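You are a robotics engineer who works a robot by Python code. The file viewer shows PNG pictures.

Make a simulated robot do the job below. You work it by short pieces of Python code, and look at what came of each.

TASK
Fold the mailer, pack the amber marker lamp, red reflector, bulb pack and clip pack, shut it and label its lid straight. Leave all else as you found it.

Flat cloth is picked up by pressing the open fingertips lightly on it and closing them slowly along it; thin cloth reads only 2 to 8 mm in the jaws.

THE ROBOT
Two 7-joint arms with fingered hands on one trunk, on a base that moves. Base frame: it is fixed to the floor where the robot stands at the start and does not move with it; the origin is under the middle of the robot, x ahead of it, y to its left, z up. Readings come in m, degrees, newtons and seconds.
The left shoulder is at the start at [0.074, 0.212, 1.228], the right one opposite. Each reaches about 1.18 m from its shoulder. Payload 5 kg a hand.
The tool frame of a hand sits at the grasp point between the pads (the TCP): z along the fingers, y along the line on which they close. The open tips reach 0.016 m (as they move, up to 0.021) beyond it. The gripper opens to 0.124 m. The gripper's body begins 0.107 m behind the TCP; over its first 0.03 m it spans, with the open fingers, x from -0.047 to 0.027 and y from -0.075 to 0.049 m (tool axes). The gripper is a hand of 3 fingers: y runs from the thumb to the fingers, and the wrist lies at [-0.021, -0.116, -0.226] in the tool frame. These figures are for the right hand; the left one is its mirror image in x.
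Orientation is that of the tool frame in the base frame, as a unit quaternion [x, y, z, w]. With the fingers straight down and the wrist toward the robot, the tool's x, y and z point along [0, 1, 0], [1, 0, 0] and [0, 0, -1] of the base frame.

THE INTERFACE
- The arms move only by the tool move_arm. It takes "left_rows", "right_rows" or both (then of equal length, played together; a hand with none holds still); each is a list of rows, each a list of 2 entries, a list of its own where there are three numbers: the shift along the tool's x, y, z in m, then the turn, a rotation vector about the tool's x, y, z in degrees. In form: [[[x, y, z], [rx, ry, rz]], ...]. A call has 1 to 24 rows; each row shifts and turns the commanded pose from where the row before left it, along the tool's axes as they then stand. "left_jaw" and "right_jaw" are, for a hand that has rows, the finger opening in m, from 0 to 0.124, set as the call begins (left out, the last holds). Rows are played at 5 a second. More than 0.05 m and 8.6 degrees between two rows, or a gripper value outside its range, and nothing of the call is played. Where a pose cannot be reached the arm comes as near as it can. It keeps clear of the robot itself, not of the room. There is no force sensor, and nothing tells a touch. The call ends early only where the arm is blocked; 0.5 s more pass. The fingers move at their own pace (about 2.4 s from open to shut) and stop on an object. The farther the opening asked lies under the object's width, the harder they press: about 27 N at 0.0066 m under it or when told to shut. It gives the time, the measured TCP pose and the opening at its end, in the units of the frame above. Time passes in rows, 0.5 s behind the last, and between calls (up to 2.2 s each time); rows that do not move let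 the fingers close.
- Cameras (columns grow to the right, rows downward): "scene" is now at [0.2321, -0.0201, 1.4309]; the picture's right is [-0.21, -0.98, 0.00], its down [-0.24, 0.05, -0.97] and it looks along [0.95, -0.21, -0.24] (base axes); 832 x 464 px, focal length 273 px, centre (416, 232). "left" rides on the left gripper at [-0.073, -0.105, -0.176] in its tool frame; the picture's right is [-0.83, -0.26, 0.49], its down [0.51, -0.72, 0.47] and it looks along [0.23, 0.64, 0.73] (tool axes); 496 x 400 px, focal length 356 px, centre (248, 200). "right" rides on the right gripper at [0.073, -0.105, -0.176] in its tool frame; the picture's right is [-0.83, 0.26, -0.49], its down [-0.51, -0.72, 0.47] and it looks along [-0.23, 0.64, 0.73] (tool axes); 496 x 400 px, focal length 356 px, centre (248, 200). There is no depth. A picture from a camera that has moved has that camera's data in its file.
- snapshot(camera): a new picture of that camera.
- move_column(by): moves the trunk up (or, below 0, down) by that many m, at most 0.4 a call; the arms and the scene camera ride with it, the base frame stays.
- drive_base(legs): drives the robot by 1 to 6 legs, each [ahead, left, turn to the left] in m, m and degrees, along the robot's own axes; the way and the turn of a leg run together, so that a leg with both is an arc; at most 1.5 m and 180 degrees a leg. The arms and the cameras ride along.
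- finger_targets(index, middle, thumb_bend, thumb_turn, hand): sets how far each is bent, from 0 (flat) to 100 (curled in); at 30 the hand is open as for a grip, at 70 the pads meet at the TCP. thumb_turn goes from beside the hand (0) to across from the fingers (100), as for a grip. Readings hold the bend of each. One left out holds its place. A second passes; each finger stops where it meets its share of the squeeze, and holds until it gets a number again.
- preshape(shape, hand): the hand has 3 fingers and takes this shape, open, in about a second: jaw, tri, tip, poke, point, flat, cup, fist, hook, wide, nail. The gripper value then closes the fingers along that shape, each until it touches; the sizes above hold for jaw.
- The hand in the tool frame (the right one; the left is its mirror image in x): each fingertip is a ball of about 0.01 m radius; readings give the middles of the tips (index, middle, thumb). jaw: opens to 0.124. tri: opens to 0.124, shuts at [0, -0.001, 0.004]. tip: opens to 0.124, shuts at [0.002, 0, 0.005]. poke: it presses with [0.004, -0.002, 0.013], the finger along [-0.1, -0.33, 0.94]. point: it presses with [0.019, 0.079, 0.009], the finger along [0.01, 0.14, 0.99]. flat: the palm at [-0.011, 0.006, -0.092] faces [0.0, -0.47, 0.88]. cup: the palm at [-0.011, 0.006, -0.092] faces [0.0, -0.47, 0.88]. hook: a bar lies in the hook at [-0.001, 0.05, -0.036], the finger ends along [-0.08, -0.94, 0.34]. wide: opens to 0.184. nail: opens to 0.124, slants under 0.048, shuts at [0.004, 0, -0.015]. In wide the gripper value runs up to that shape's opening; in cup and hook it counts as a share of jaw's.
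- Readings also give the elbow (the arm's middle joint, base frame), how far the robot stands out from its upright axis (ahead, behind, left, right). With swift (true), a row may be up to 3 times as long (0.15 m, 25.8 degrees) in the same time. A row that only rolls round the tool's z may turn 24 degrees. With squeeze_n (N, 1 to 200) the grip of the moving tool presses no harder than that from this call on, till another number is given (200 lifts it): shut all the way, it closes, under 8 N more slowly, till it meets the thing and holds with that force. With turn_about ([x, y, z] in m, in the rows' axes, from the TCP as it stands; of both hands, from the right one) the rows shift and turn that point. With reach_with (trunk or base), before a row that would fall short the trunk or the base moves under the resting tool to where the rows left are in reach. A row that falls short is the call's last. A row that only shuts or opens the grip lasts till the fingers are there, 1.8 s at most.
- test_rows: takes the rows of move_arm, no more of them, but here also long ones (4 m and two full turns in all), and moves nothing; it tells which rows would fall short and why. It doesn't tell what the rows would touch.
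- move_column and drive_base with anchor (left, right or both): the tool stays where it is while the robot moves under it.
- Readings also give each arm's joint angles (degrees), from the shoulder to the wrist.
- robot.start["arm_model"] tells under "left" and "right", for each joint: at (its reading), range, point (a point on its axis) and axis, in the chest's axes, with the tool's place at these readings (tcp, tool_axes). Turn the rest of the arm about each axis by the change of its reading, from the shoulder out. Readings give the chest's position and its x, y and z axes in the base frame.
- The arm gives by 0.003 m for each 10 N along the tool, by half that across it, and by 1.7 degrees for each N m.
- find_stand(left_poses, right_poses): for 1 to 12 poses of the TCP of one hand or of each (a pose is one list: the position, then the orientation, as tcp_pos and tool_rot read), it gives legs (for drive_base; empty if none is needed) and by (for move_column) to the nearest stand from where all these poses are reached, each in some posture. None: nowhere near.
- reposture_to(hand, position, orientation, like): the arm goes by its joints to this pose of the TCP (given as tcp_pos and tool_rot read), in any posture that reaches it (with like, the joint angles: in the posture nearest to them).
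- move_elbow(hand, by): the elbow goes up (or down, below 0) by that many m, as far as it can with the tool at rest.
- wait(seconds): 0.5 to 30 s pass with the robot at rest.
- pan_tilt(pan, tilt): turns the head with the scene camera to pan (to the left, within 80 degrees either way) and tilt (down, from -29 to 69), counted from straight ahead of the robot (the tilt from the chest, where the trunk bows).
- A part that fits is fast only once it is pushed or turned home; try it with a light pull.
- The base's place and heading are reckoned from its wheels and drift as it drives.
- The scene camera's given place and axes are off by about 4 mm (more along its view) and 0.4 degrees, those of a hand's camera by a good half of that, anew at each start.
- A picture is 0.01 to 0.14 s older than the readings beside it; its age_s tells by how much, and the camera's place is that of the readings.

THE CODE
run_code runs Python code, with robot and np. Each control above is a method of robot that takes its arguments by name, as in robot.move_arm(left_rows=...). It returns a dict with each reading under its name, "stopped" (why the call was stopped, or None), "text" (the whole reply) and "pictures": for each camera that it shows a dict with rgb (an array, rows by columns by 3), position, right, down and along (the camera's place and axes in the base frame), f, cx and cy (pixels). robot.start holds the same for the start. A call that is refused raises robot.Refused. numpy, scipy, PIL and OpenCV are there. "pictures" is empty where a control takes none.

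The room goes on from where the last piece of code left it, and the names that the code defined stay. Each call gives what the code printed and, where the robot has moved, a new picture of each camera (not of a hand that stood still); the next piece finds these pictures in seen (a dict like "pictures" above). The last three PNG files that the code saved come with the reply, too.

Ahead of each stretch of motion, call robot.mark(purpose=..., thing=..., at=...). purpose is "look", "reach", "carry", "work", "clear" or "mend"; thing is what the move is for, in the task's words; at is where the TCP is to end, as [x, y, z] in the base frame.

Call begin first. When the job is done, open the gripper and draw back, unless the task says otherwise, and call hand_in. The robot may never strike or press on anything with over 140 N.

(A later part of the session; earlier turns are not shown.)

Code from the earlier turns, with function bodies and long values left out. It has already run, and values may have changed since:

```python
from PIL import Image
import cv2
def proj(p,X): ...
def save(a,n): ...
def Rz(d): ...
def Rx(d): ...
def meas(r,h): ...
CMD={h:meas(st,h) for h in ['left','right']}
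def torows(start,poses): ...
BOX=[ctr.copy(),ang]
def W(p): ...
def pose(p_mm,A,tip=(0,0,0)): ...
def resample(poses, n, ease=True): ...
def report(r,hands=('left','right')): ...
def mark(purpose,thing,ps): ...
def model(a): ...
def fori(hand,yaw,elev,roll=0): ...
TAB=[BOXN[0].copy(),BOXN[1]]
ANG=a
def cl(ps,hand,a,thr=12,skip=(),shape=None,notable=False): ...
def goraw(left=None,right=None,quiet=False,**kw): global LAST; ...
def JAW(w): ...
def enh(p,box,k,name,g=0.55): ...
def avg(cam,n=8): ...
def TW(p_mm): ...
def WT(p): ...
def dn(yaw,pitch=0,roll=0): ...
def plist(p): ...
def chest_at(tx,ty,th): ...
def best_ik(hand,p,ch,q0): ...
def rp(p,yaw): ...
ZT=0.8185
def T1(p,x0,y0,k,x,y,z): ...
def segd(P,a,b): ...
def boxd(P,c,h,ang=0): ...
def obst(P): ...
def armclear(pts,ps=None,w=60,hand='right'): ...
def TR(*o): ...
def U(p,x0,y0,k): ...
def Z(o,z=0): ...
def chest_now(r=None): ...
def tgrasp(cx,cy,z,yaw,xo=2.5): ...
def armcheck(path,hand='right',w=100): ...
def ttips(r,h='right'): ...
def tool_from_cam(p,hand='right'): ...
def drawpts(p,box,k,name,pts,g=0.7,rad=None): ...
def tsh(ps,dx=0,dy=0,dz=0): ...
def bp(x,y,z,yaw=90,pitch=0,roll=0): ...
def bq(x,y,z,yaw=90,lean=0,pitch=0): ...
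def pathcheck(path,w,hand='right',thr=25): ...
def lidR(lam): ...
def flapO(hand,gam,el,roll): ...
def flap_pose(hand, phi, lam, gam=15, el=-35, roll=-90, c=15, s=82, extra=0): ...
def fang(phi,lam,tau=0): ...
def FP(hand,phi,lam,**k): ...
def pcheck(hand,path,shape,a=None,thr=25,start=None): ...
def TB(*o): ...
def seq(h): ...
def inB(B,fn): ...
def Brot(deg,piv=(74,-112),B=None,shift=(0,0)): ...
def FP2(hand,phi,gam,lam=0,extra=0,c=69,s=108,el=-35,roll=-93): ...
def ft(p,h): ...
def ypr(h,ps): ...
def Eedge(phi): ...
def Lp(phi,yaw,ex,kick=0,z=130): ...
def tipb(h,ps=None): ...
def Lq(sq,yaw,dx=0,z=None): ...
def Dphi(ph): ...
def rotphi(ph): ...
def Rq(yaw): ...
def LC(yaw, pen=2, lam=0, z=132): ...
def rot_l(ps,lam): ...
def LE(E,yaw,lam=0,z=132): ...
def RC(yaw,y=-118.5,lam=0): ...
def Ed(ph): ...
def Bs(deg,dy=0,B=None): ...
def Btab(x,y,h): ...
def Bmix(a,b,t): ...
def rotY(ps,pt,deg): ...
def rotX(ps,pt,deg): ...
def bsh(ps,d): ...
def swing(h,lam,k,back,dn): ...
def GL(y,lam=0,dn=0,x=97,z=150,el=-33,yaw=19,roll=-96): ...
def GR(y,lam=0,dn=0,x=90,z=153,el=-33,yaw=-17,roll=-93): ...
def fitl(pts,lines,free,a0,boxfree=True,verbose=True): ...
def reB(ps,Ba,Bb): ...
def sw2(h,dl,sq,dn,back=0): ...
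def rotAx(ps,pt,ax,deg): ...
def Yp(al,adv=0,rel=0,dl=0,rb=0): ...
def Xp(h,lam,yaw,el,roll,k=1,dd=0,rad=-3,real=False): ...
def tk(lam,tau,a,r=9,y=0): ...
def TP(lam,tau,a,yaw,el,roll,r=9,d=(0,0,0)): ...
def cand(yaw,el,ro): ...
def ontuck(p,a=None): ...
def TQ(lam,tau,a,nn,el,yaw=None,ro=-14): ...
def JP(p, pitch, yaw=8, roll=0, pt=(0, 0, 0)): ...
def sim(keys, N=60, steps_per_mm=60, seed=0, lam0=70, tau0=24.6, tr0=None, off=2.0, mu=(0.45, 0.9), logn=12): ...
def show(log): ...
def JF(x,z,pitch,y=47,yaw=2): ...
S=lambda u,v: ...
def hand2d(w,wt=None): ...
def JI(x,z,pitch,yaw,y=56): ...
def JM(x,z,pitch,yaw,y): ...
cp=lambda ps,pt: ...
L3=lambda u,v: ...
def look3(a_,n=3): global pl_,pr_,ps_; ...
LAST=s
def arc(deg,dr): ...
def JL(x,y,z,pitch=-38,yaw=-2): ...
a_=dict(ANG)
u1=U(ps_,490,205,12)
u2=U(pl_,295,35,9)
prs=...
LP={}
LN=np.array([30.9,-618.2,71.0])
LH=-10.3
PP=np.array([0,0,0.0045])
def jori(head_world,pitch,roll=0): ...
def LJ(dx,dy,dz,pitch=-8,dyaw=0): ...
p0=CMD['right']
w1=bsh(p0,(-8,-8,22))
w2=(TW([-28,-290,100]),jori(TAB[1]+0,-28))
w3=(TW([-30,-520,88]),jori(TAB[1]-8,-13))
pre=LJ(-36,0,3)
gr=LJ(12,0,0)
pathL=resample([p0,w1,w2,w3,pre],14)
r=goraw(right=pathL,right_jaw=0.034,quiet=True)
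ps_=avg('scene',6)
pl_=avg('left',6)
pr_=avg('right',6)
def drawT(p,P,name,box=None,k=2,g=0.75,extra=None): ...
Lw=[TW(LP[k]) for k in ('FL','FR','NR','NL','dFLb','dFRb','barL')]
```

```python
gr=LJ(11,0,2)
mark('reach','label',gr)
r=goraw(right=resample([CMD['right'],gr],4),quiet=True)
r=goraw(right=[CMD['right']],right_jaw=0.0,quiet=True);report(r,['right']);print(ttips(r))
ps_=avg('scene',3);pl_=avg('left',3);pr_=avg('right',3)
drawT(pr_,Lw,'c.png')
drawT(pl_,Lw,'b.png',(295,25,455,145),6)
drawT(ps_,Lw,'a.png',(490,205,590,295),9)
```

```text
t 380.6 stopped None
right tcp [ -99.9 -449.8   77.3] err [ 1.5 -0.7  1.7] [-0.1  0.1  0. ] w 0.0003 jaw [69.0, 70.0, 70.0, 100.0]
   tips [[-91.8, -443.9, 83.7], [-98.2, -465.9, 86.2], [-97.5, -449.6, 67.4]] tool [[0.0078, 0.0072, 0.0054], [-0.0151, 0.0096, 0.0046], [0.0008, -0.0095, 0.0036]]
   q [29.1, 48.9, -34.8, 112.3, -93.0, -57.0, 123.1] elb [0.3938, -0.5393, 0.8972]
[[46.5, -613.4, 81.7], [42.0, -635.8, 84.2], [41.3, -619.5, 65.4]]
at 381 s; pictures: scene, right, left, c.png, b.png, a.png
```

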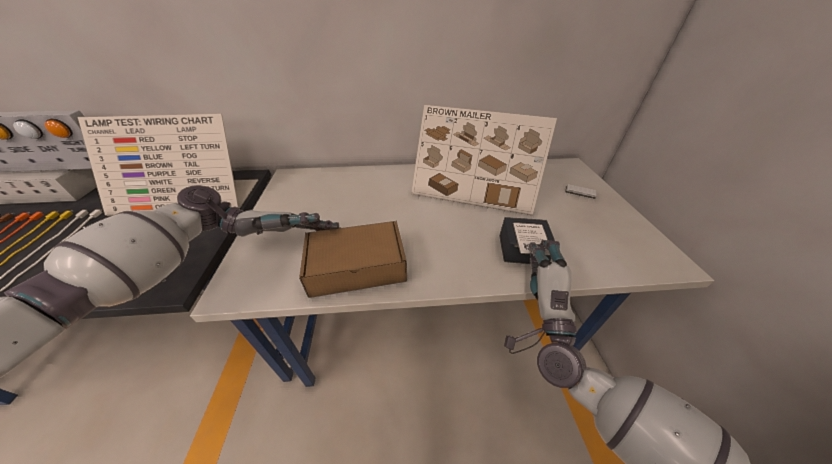

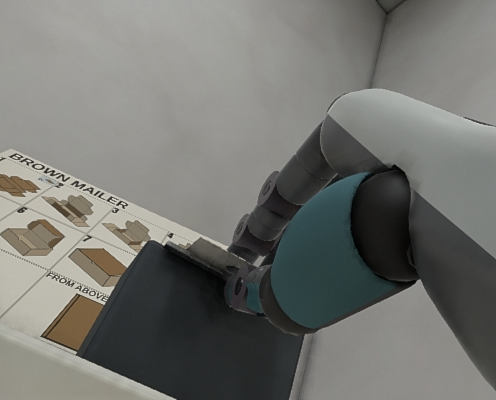

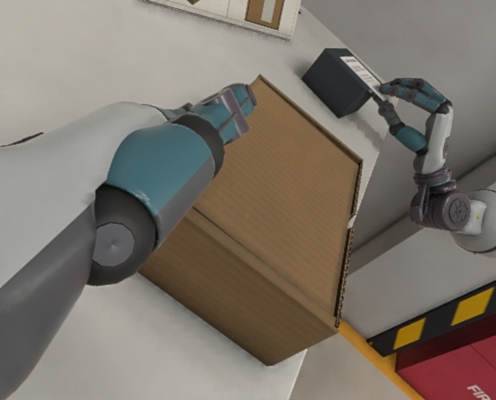

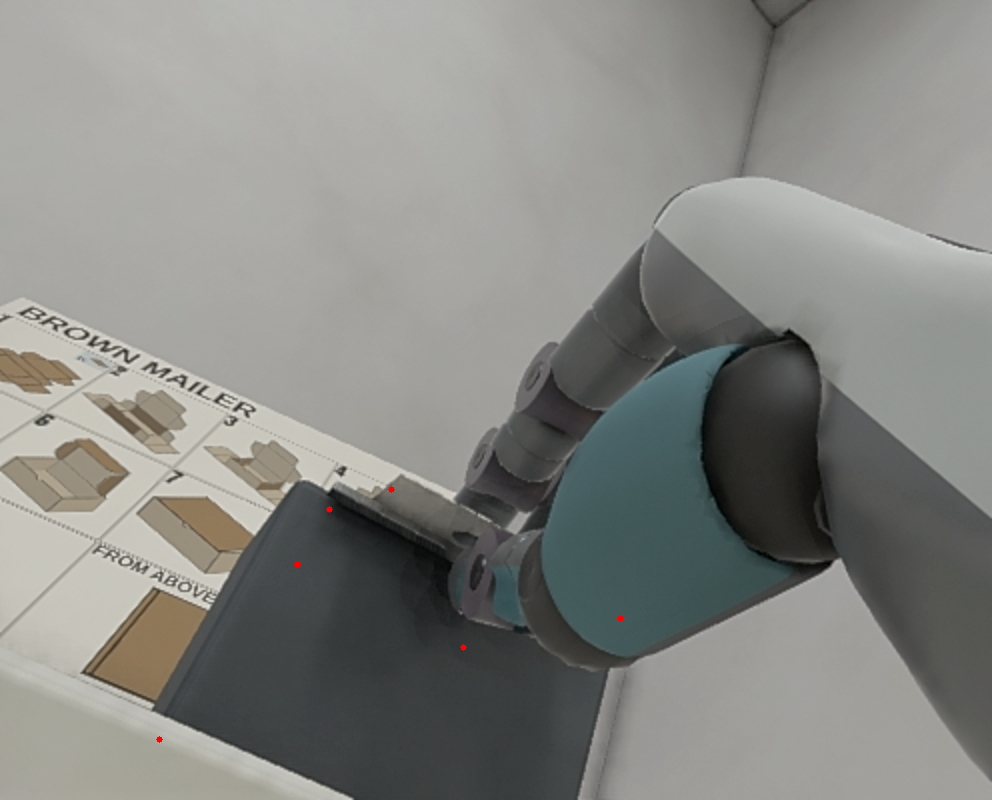

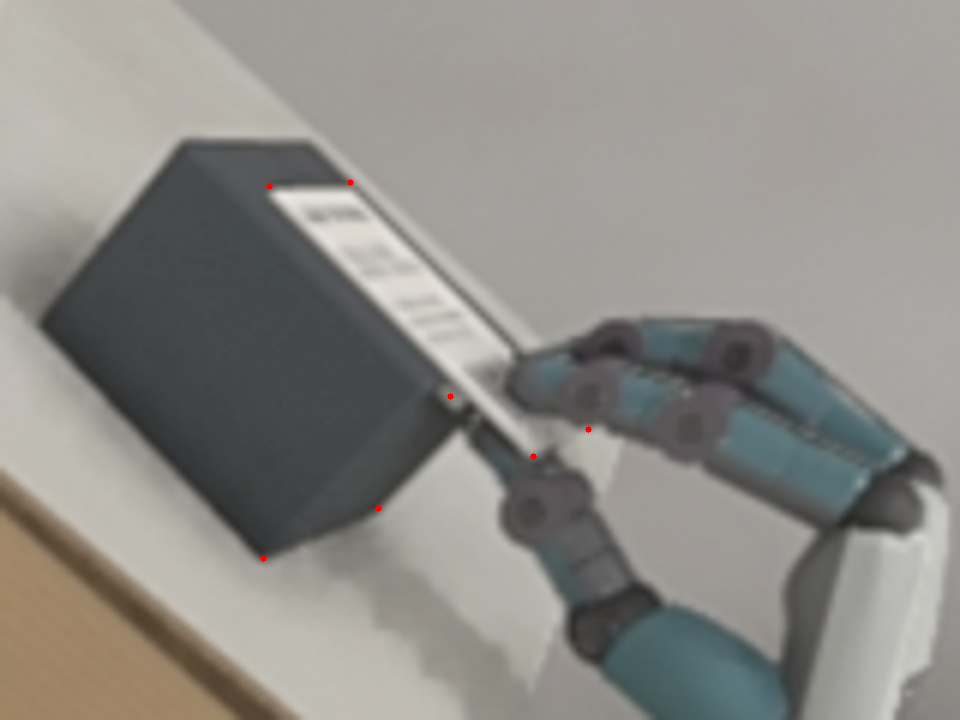

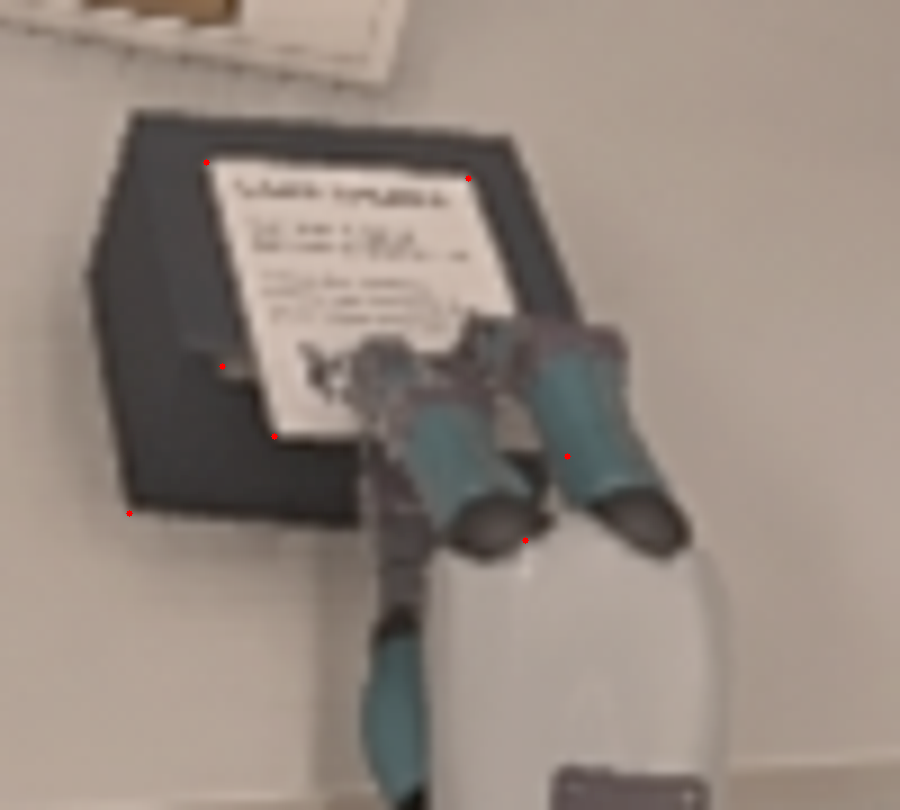

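```python
way=[LJ(8,0,2),LJ(2,0,2.5),LJ(-6,0,5),LJ(-15,0,11),LJ(-22,0,22),LJ(-26,0,36),LJ(-27,0,46)]
mark('carry','label',way[-1])
r=goraw(right=way,quiet=True);report(r,['right']);print(ttips(r))
ps_=avg('scene',3);pl_=avg('left',3);pr_=avg('right',3)
drawT(pr_,Lw,'c.png')
drawT(pl_,Lw,'b.png',(295,5,475,145),6)
drawT(ps_,Lw,'a.png',(490,195,590,295),9)
```

```text
t 382.5 stopped None
right tcp [-135.8 -440.4  120.6] err [ 2.3 -1.4  1. ] [-0.1  0.4 -0. ] w 0.0003 jaw [70.0, 70.0, 70.0, 100.0]
   tips [[-128.3, -435.2, 127.5], [-134.9, -456.3, 128.8], [-134.1, -441.0, 114.2]] tool [[0.007, 0.0076, 0.0049], [-0.0151, 0.0088, 0.0038], [-0.0001, -0.0061, 0.0027]]
   q [25.1, 53.1, -32.5, 121.3, -88.5, -58.5, 117.7] elb [0.3756, -0.5592, 0.9257]
[[9.4, -607.9, 125.5], [4.6, -629.5, 126.8], [4.1, -614.2, 112.2]]
at 382 s; pictures: scene, right, c.png, b.png, a.png
```

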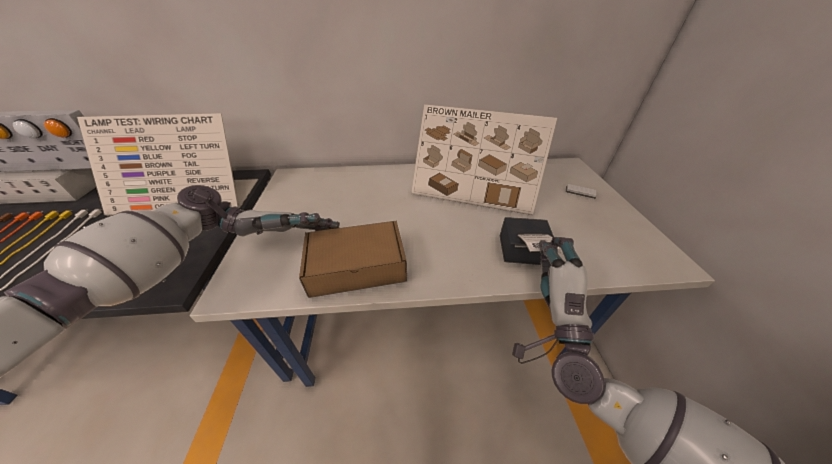

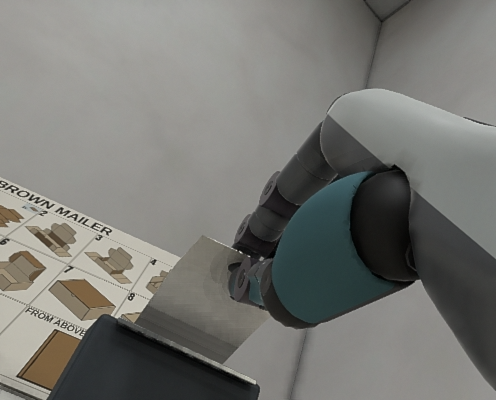

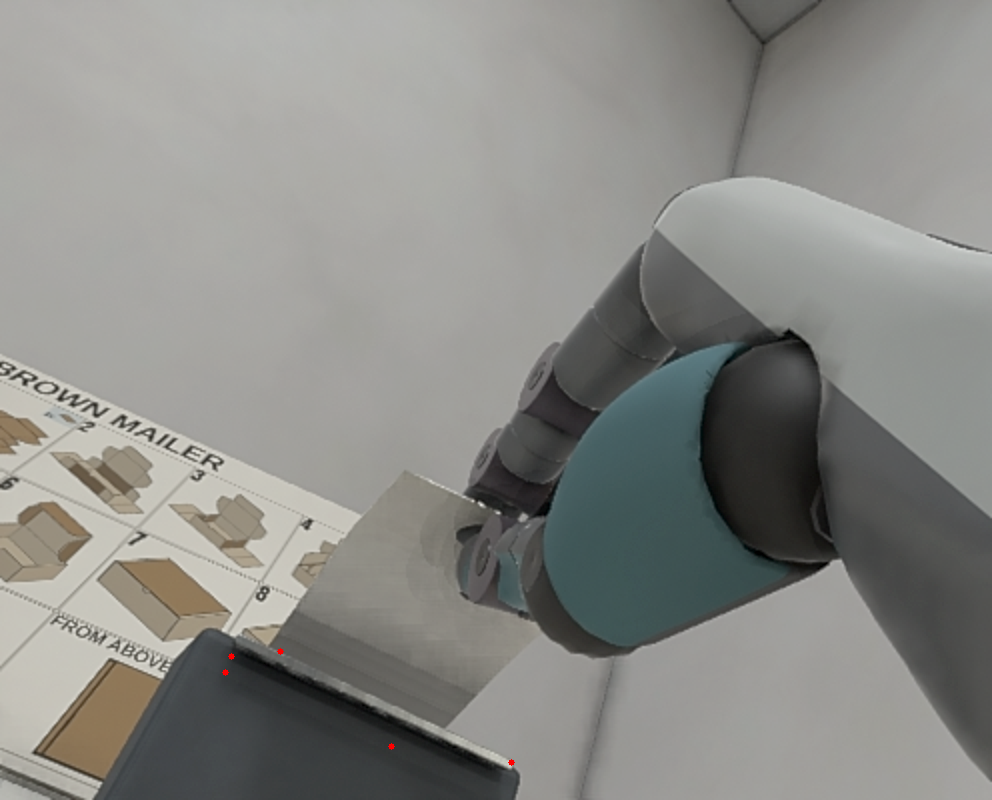

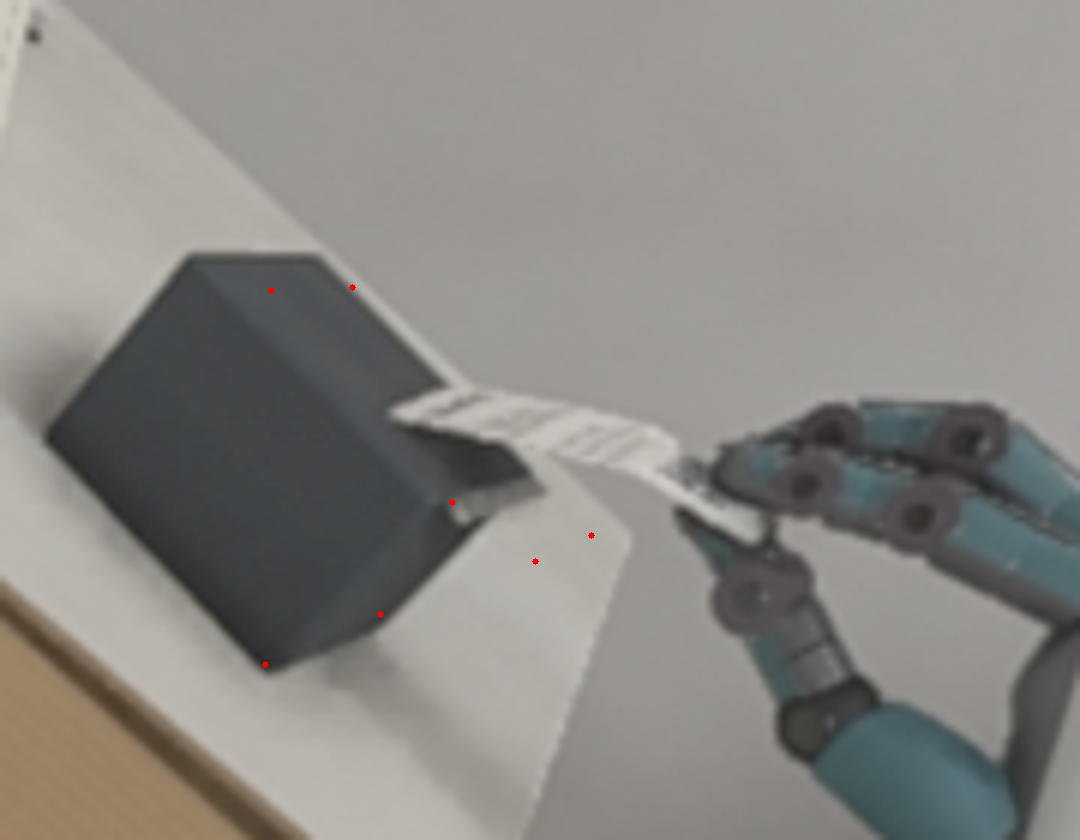

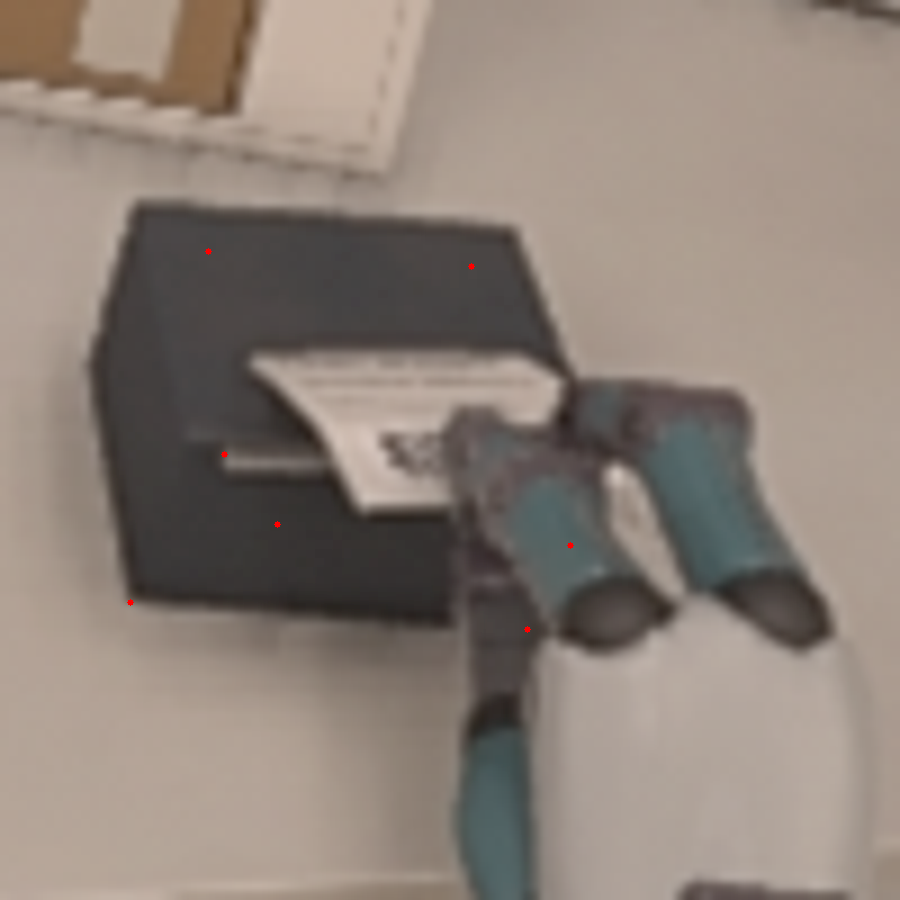

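```python
ps_=avg('scene',8);pl_=avg('left',8)
enh(ps_,(285,205,425,305),7,'a.png',0.8)
enh(pl_,(130,60,380,380),3,'b.png',0.8)
print(model(a_).keys())
for k in ('oL','oR','back'): print(k,model(a_)[k].round(1).tolist())
```

```text
dict_keys(['base', 'front', 'back', 'lid', 'tuck', 'slotFL', 'slotBL', 'eFL', 'eBL', 'dL', 'oL', 'sL', 'iL', 'slotFR', 'slotBR', 'eFR', 'eBR', 'dR', 'oR', 'sR', 'iR'])
oL [[-79.0, 122.0, 0.0], [-79.0, 122.0, 78.0], [79.0, 122.0, 78.0], [79.0, 122.0, 0.0]]
oR [[-79.0, -122.0, 0.0], [-79.0, -122.0, 78.0], [79.0, -122.0, 78.0], [79.0, -122.0, 0.0]]
back [[77.0, 119.0, 0.0], [77.0, 119.0, 79.0], [77.0, -119.0, 79.0], [77.0, -119.0, 0.0]]
at 382 s; pictures: a.png, b.png
```

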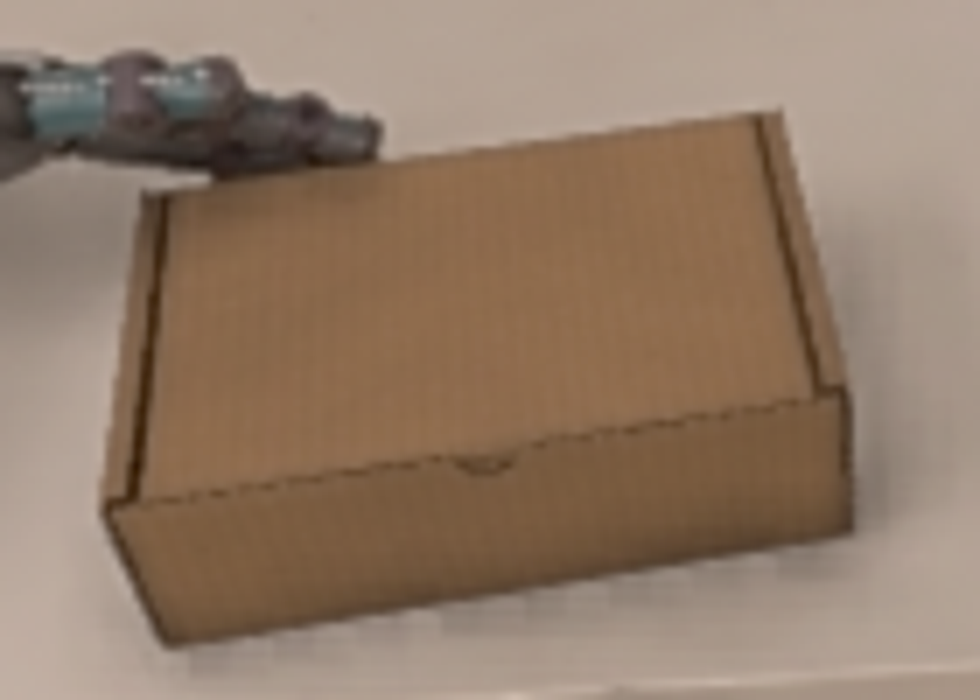

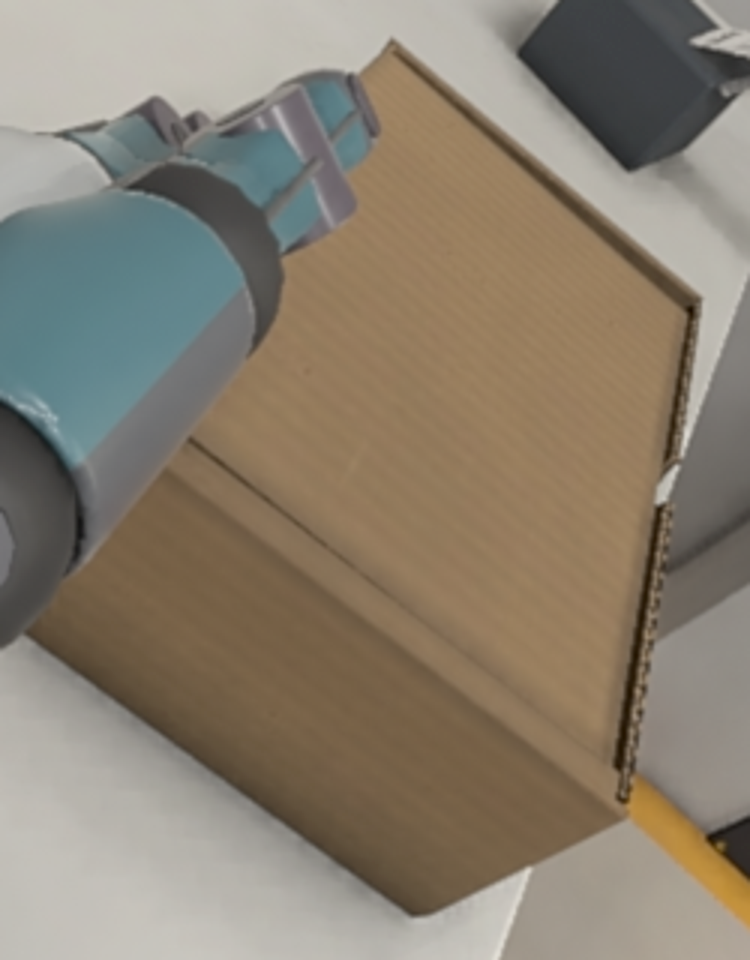

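```python
u1=U(ps_,285,205,7);u2=U(pl_,130,60,3)
a_=dict(ANG);a_.update(lid=91.5,tuck=89)
sp=[(*u1(102,510),'oL',1),(*u1(165,648),'oL',0),(*u1(142,191),'oL',2),(*u1(782,110),'oR',2),(*u1(848,387),'oR',1),(*u1(854,532),'oR',0)]
lp=[(*u2(627,817),'oL',1),(*u2(416,917),'oL',0),(*u2(701,297),'oR',1),(*u2(393,37),'oR',2)]
fitl(sp,[],[],a_);fitl(lp,[],[],a_)
a1,b1=fitl(sp+lp,[],[],a_)
BOX[0],BOX[1]=b1[0],b1[1];ANG.update(a_)
print(WT(BOX[0]),BOX[1]-TAB[1])
print(TB(u1(102,510),u2(627,817)),TB(u1(165,648),u2(416,917)),TB(u1(848,387),u2(701,297)),TB(u1(782,110),u2(393,37)))
report(LAST)
def BJ(x,y,z,pitch,yaw=0,roll=0): return JP([x,y,z],pitch,yaw=yaw,roll=roll,pt=PP)
p0=CMD['right']
w1=LJ(-34,4,85);w2=(TW([-5,-520,172]),jori(TAB[1]-5,-8));pp=BJ(-44,-21,160,-8)
pathC=resample([p0,w1,w2,pp],14)
print(robot.test_rows(right_rows=torows(p0,pathC+[BJ(-44,-21,130,-14),BJ(-44,-21,112,-20)]))['text'])
print(armcheck(pathC,'right',0))
print([WT(p[0]).round().tolist() for p in pathC])
```

```text
{'dx': -5.7, 'dy': -0.0, 'rot': 2.3} res [ 0.  -0.1  0.1  0.4  0.3 -0.5 -0.7 -1.   0.2  0.6  0.   0.3]
{'dx': -7.7, 'dy': -0.0, 'rot': 1.6} res [ 0.1 -0.3 -0.1  0.5  0.8 -0.  -0.2 -0.8]
{'dx': -6.7, 'dy': 0.1, 'rot': 2.1} res [-0.2  0.1 -0.1  0.6  0.4 -0.4 -0.5 -0.7  0.1  1.1 -0.1  0.7  0.1 -0.6 -0.   0.2  0.4 -0.5 -0.7 -1.1]
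[  92.2194326  -163.60751541   -2.        ] 7.11883710638606
([-79.0, 122.2, 77.6], [0.8, 0.8]) ([-78.3, 121.8, 0.9], [0.3, 0.3]) ([-77.6, -121.4, 77.8], [2.0, 2.0]) ([75.6, -122.8, 77.1], [0.9, 0.9])
t 382.5 stopped None
left tcp [ -9.4 126.   74.5] err [ 0.9 -0.1 -1.5] [-0.2 -0.1 -0.1] w 0.0 flat [0.0, 0.0, 32.0, 0.0]
   tips [[77.3, 39.7, 87.3], [88.9, 36.1, 56.1], [57.9, 78.8, 138.1]] tool [[-0.0147, 0.1183, -0.0303], [0.0151, 0.1316, -0.0228], [-0.0513, 0.0694, -0.0578]]
   q [74.5, 54.2, -50.4, 76.6, -49.7, 79.2, 169.3] elb [0.4862, 0.6162, 1.0356]
right tcp [-145.  -435.5  120.6] err [ 2.2 -1.5  1. ] [-0.1  0.4 -0. ] w 0.0003 jaw [70.0, 70.0, 70.0, 100.0]
   tips [[-137.3, -430.6, 127.5], [-144.6, -451.4, 128.8], [-143.2, -436.2, 114.2]] tool [[0.007, 0.0076, 0.0049], [-0.0151, 0.0088, 0.0038], [-0.0001, -0.0061, 0.0027]]
   q [25.1, 53.1, -32.5, 121.3, -88.5, -58.5, 117.7] elb [0.3756, -0.5592, 0.9257]
every row is in reach
right fingertips at the last pose, as now bent (base frame): [[0.895, 0.204, 0.938], [0.901, 0.183, 0.939], [0.891, 0.196, 0.925]]
(12, [44.0, 16.0, -55.0, 114.0, -89.0, -47.0, 91.0], [-432.0, -594.0, -36.0], {'disp': (29, 'th2')})
[[-3.0, -610.0, 139.0], [-6.0, -590.0, 160.0], [-5.0, -555.0, 166.0], [-5.0, -520.0, 172.0], [1.0, -484.0, 171.0], [6.0, -449.0, 169.0], [12.0, -413.0, 168.0], [17.0, -378.0, 166.0], [23.0, -343.0, 165.0], [28.0, -307.0, 163.0], [34.0, -272.0, 162.0], [40.0, -236.0, 160.0], [44.0, -206.0, 159.0], [47.0, -190.0, 159.0]]
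at 382 s; pictures: scene
```

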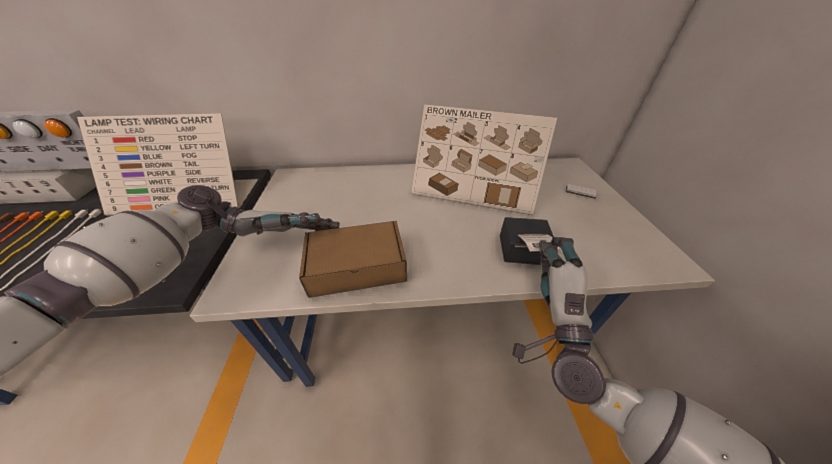

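```python
w1=LJ(-34,6,92);w2=(TW([-5,-510,184]),jori(TAB[1]-5,-8));pp=BJ(-44,-21,184,-8)
pathC=resample([p0,w1,w2,pp],15)
mark('carry','label',pp)
r=goraw(right=pathC,quiet=True);report(r,['right'])
ps_=avg('scene',3);pl_=avg('left',3);pr_=avg('right',3)
enh(ps_,(285,185,425,305),7,'a.png',0.8)
enh(pl_,(200,0,496,260),4,'b.png',0.8)
enh(pr_,(0,100,400,400),3,'c.png',0.75)
```

```text
t 385.9 stopped None
right tcp [-48.2 -20.  185.1] err [0.3 1.  0.5] [-0.2  0.  -0.4] w 0.0003 jaw [70.0, 70.0, 70.0, 100.0]
   tips [[-42.3, -13.0, 191.9], [-43.2, -35.1, 193.4], [-46.3, -20.2, 178.7]] tool [[0.007, 0.0076, 0.0049], [-0.0151, 0.0088, 0.0038], [-0.0001, -0.0061, 0.0027]]
   q [45.5, 15.5, -55.0, 115.8, -85.3, -46.1, 86.9] elb [0.4941, -0.283, 0.7913]
at 386 s; pictures: scene, right, a.png, b.png, c.png
```

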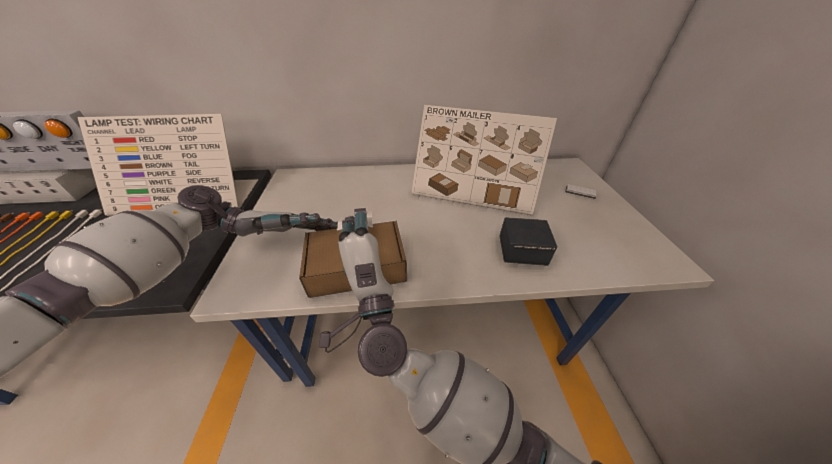

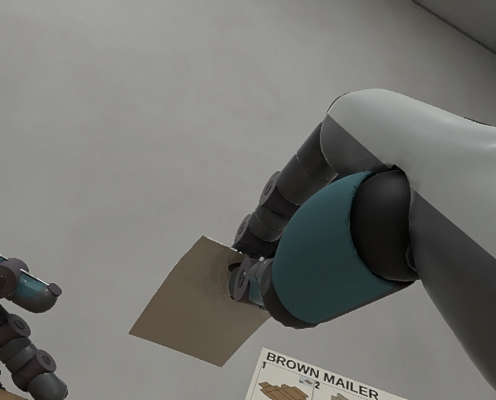

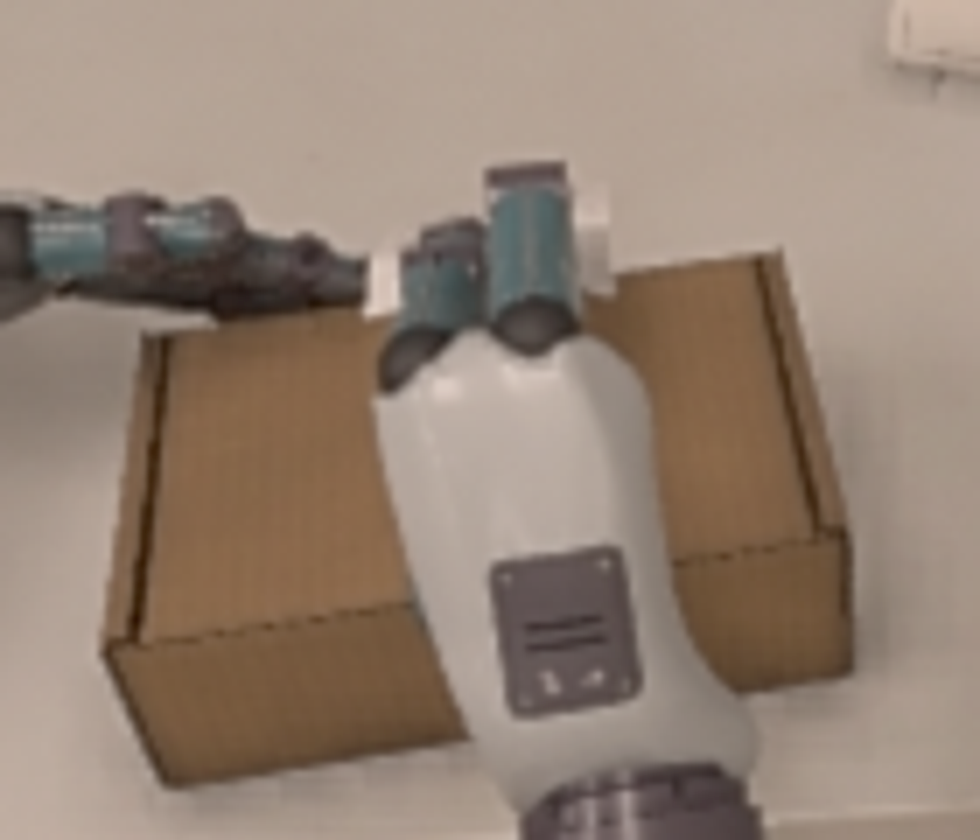

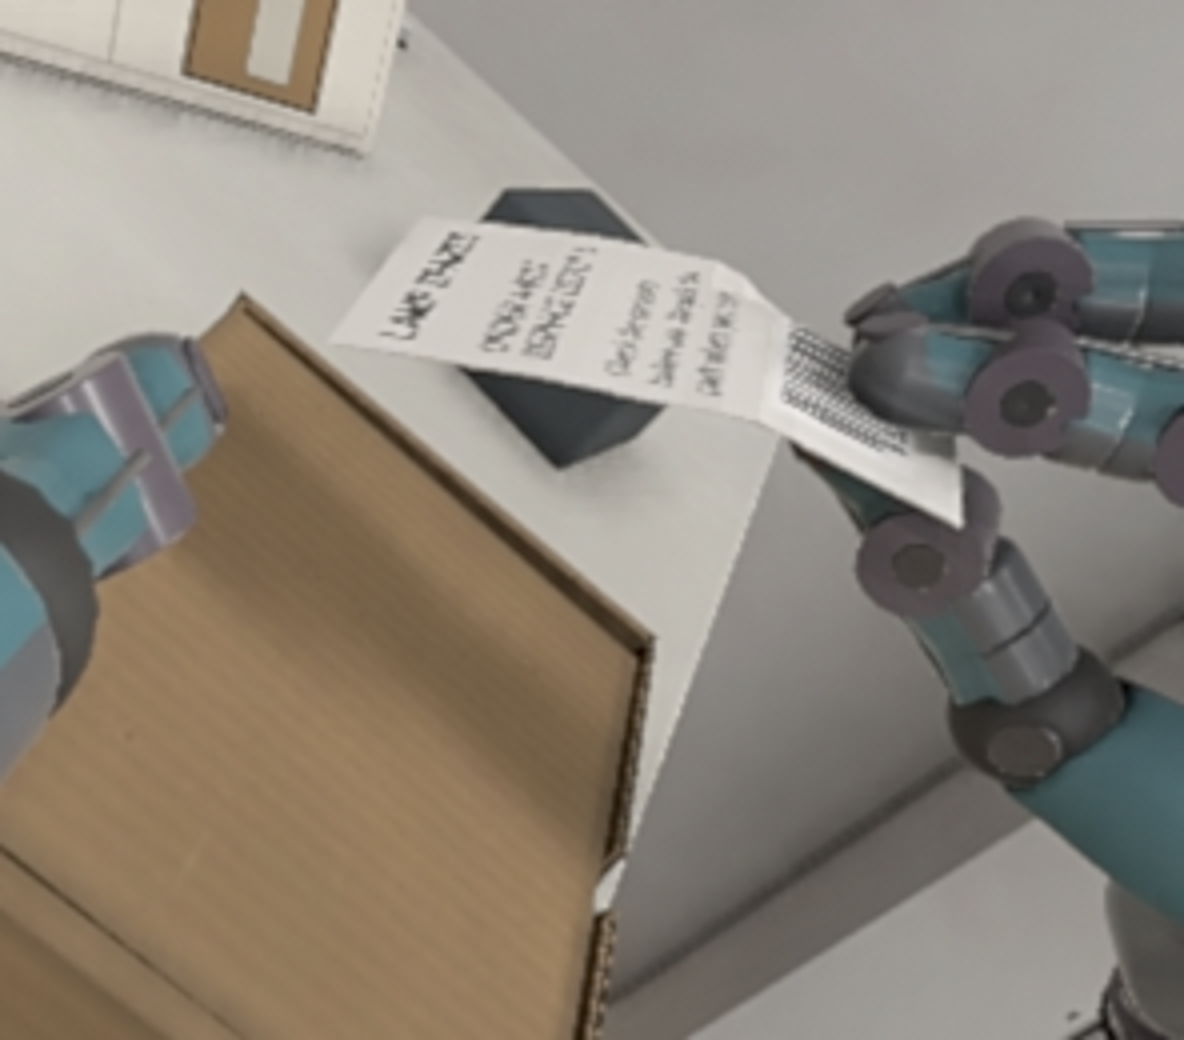

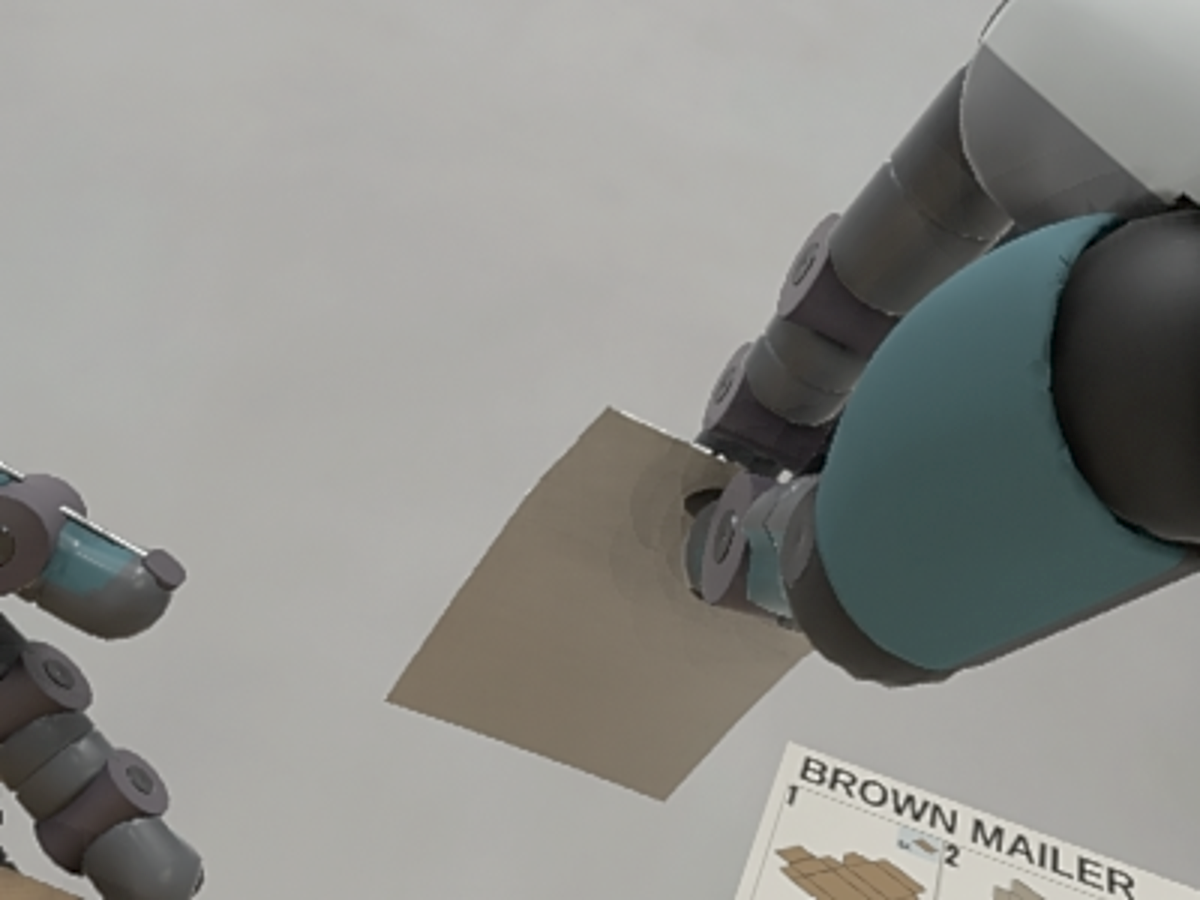

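```python
uL=U(pl_,200,0,4);uR=U(pr_,0,100,3);uS=U(ps_,285,185,7)
Q={}
for k,o in {'FL':(uL(330,343),uR(386,701)),'FR':(uL(425,217),uR(665,801)),'NL':(uL(963,528),uR(609,406)),'NLs':(uL(963,528),uS(366,319)),'K1L':(uL(760,421),uR(515,512)),'K1Ls':(uL(760,421),uS(370,253)),'K1Rs':(uL(720,262),uS(605,188))}.items():
    x,e=TB(*o);Q[k]=np.array(x);print(k,x,e)
d=Q['FL']-Q['FR'];print('far edge',np.linalg.norm(d),d,np.degrees(np.arctan2(-d[0],d[1])),np.degrees(np.arctan2(d[2],d[1])))
d=Q['K1Ls']-Q['K1Rs'];print('k1 edge',np.linalg.norm(d),d)
print(np.linalg.norm(Q['K1L']-Q['NL']),np.linalg.norm(Q['FL']-Q['K1L']))
```

```text
FL [43.7, 15.8, 137.4] [2.9, 2.9]
FR [45.1, -59.6, 143.8] [3.1, 3.1]
NL [-60.1, 17.2, 183.3] [2.9, 2.9]
NLs [-56.9, 19.8, 182.1] [1.3, 1.3]
K1L [-21.4, 17.7, 173.2] [0.6, 0.6]
K1Ls [-18.8, 20.2, 175.3] [2.6, 2.6]
K1Rs [-5.5, -55.8, 176.9] [4.5, 4.5]
far edge 75.68408022827522 [-1.4 75.4 -6.4] 1.0637251338913827 -4.851672889365012
k1 edge 77.17156211973425 [-13.3  76.   -1.6]
39.99937499511712 74.31863830830055
at 386 s; pictures: none, as the robot has not moved
```

```python
def BJ(x,y,z,pitch,yaw=-1,roll=4.9):
    A0=fori('right',0,pitch+61.9,0);A=Rz(BOX[1]+yaw)@Rx(roll)@Rz(-BOX[1])@A0
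    return pose([x,y,z],A,PP)
# label points in the tool frame (measured pose)
pm,Am=meas(LAST,'right')
LT={k:Am.T@(W(Q[k]/1000)-pm) for k in ('FL','FR','NL','K1L')}
p1=BJ(-31,-21.5,126,-8)
for k,v in LT.items(): print(k,cp(p1,v))
for p in (p1,BJ(-37,-21.5,115,-15),BJ(-40.5,-21.5,108,-22),BJ(-40,-21.5,104,-27),BJ(-40,-21.5,102,-32)):
    print(cl(p,'right',ANG,25,shape=JAW(0)))
```

```text
FL [57.  16.8 82.1]
FR [ 57.  -58.8  81.6]
NL [-46.7  16.  128.3]
K1L [ -8.   16.7 118.1]
[(11, 'th1', 'front'), (14, 'th1', 'lid'), (14, 'th1', 'tuck'), (14, 'th2', 'lid'), (18, 'th2', 'front'), (18, 'th2', 'tuck')]
[(5, 'th1', 'front'), (6, 'th1', 'lid'), (6, 'th2', 'lid'), (7, 'th1', 'tuck'), (7, 'th2', 'front'), (8, 'th2', 'tuck')]
[(1, 'th1', 'front'), (1, 'th2', 'front'), (3, 'th1', 'lid'), (3, 'th1', 'tuck'), (3, 'th2', 'lid'), (3, 'th2', 'tuck')]
[(0, 'th1', 'front'), (0, 'th2', 'front'), (2, 'th1', 'lid'), (2, 'th1', 'tuck'), (2, 'th2', 'lid'), (2, 'th2', 'tuck')]
[(0, 'th1', 'front'), (0, 'th2', 'front'), (3, 'th1', 'lid'), (3, 'th1', 'tuck'), (3, 'th2', 'lid'), (3, 'th2', 'tuck')]
at 386 s; pictures: none, as the robot has not moved
```

```python
mark('carry','label',p1)
r=goraw(right=resample([CMD['right'],p1],5),quiet=True);report(r,['right'])
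ps_=avg('scene',3);pl_=avg('left',4);pr_=avg('right',3)
def lidz(x): return 78.5-(77-x)*np.tan(np.radians(1.5))
TG=[W(np.array([x,y,lidz(x)])/1000) for x,y in ((58,17),(58,-59),(-58,-59),(-58,17))]
BC=[W(np.array(q)/1000) for q in ((79,-122,78),(-79,-122,78),(-79,122,78),(-77,0,78))]
drawT(pl_,TG+BC,'b.png',(200,40,460,340),4)
drawT(ps_,TG+BC,'a.png',(285,185,425,305),7)
drawT(pr_,TG+BC,'c.png',(0,100,400,400),3)
```

```text
t 387.2 stopped None
right tcp [-36.1 -21.2 126.9] err [-0.6  0.3  0.3] [-0.1  0.1 -0.6] w 0.0003 jaw [70.0, 70.0, 70.0, 100.0]
   tips [[-30.1, -14.8, 134.3], [-31.3, -36.9, 133.9], [-34.2, -20.8, 120.5]] tool [[0.007, 0.0076, 0.0049], [-0.0151, 0.0088, 0.0038], [-0.0001, -0.0061, 0.0027]]
   q [44.6, 14.8, -56.6, 108.2, -93.6, -50.3, 100.6] elb [0.4869, -0.2766, 0.7843]
at 387 s; pictures: scene, right, b.png, a.png, c.png
```

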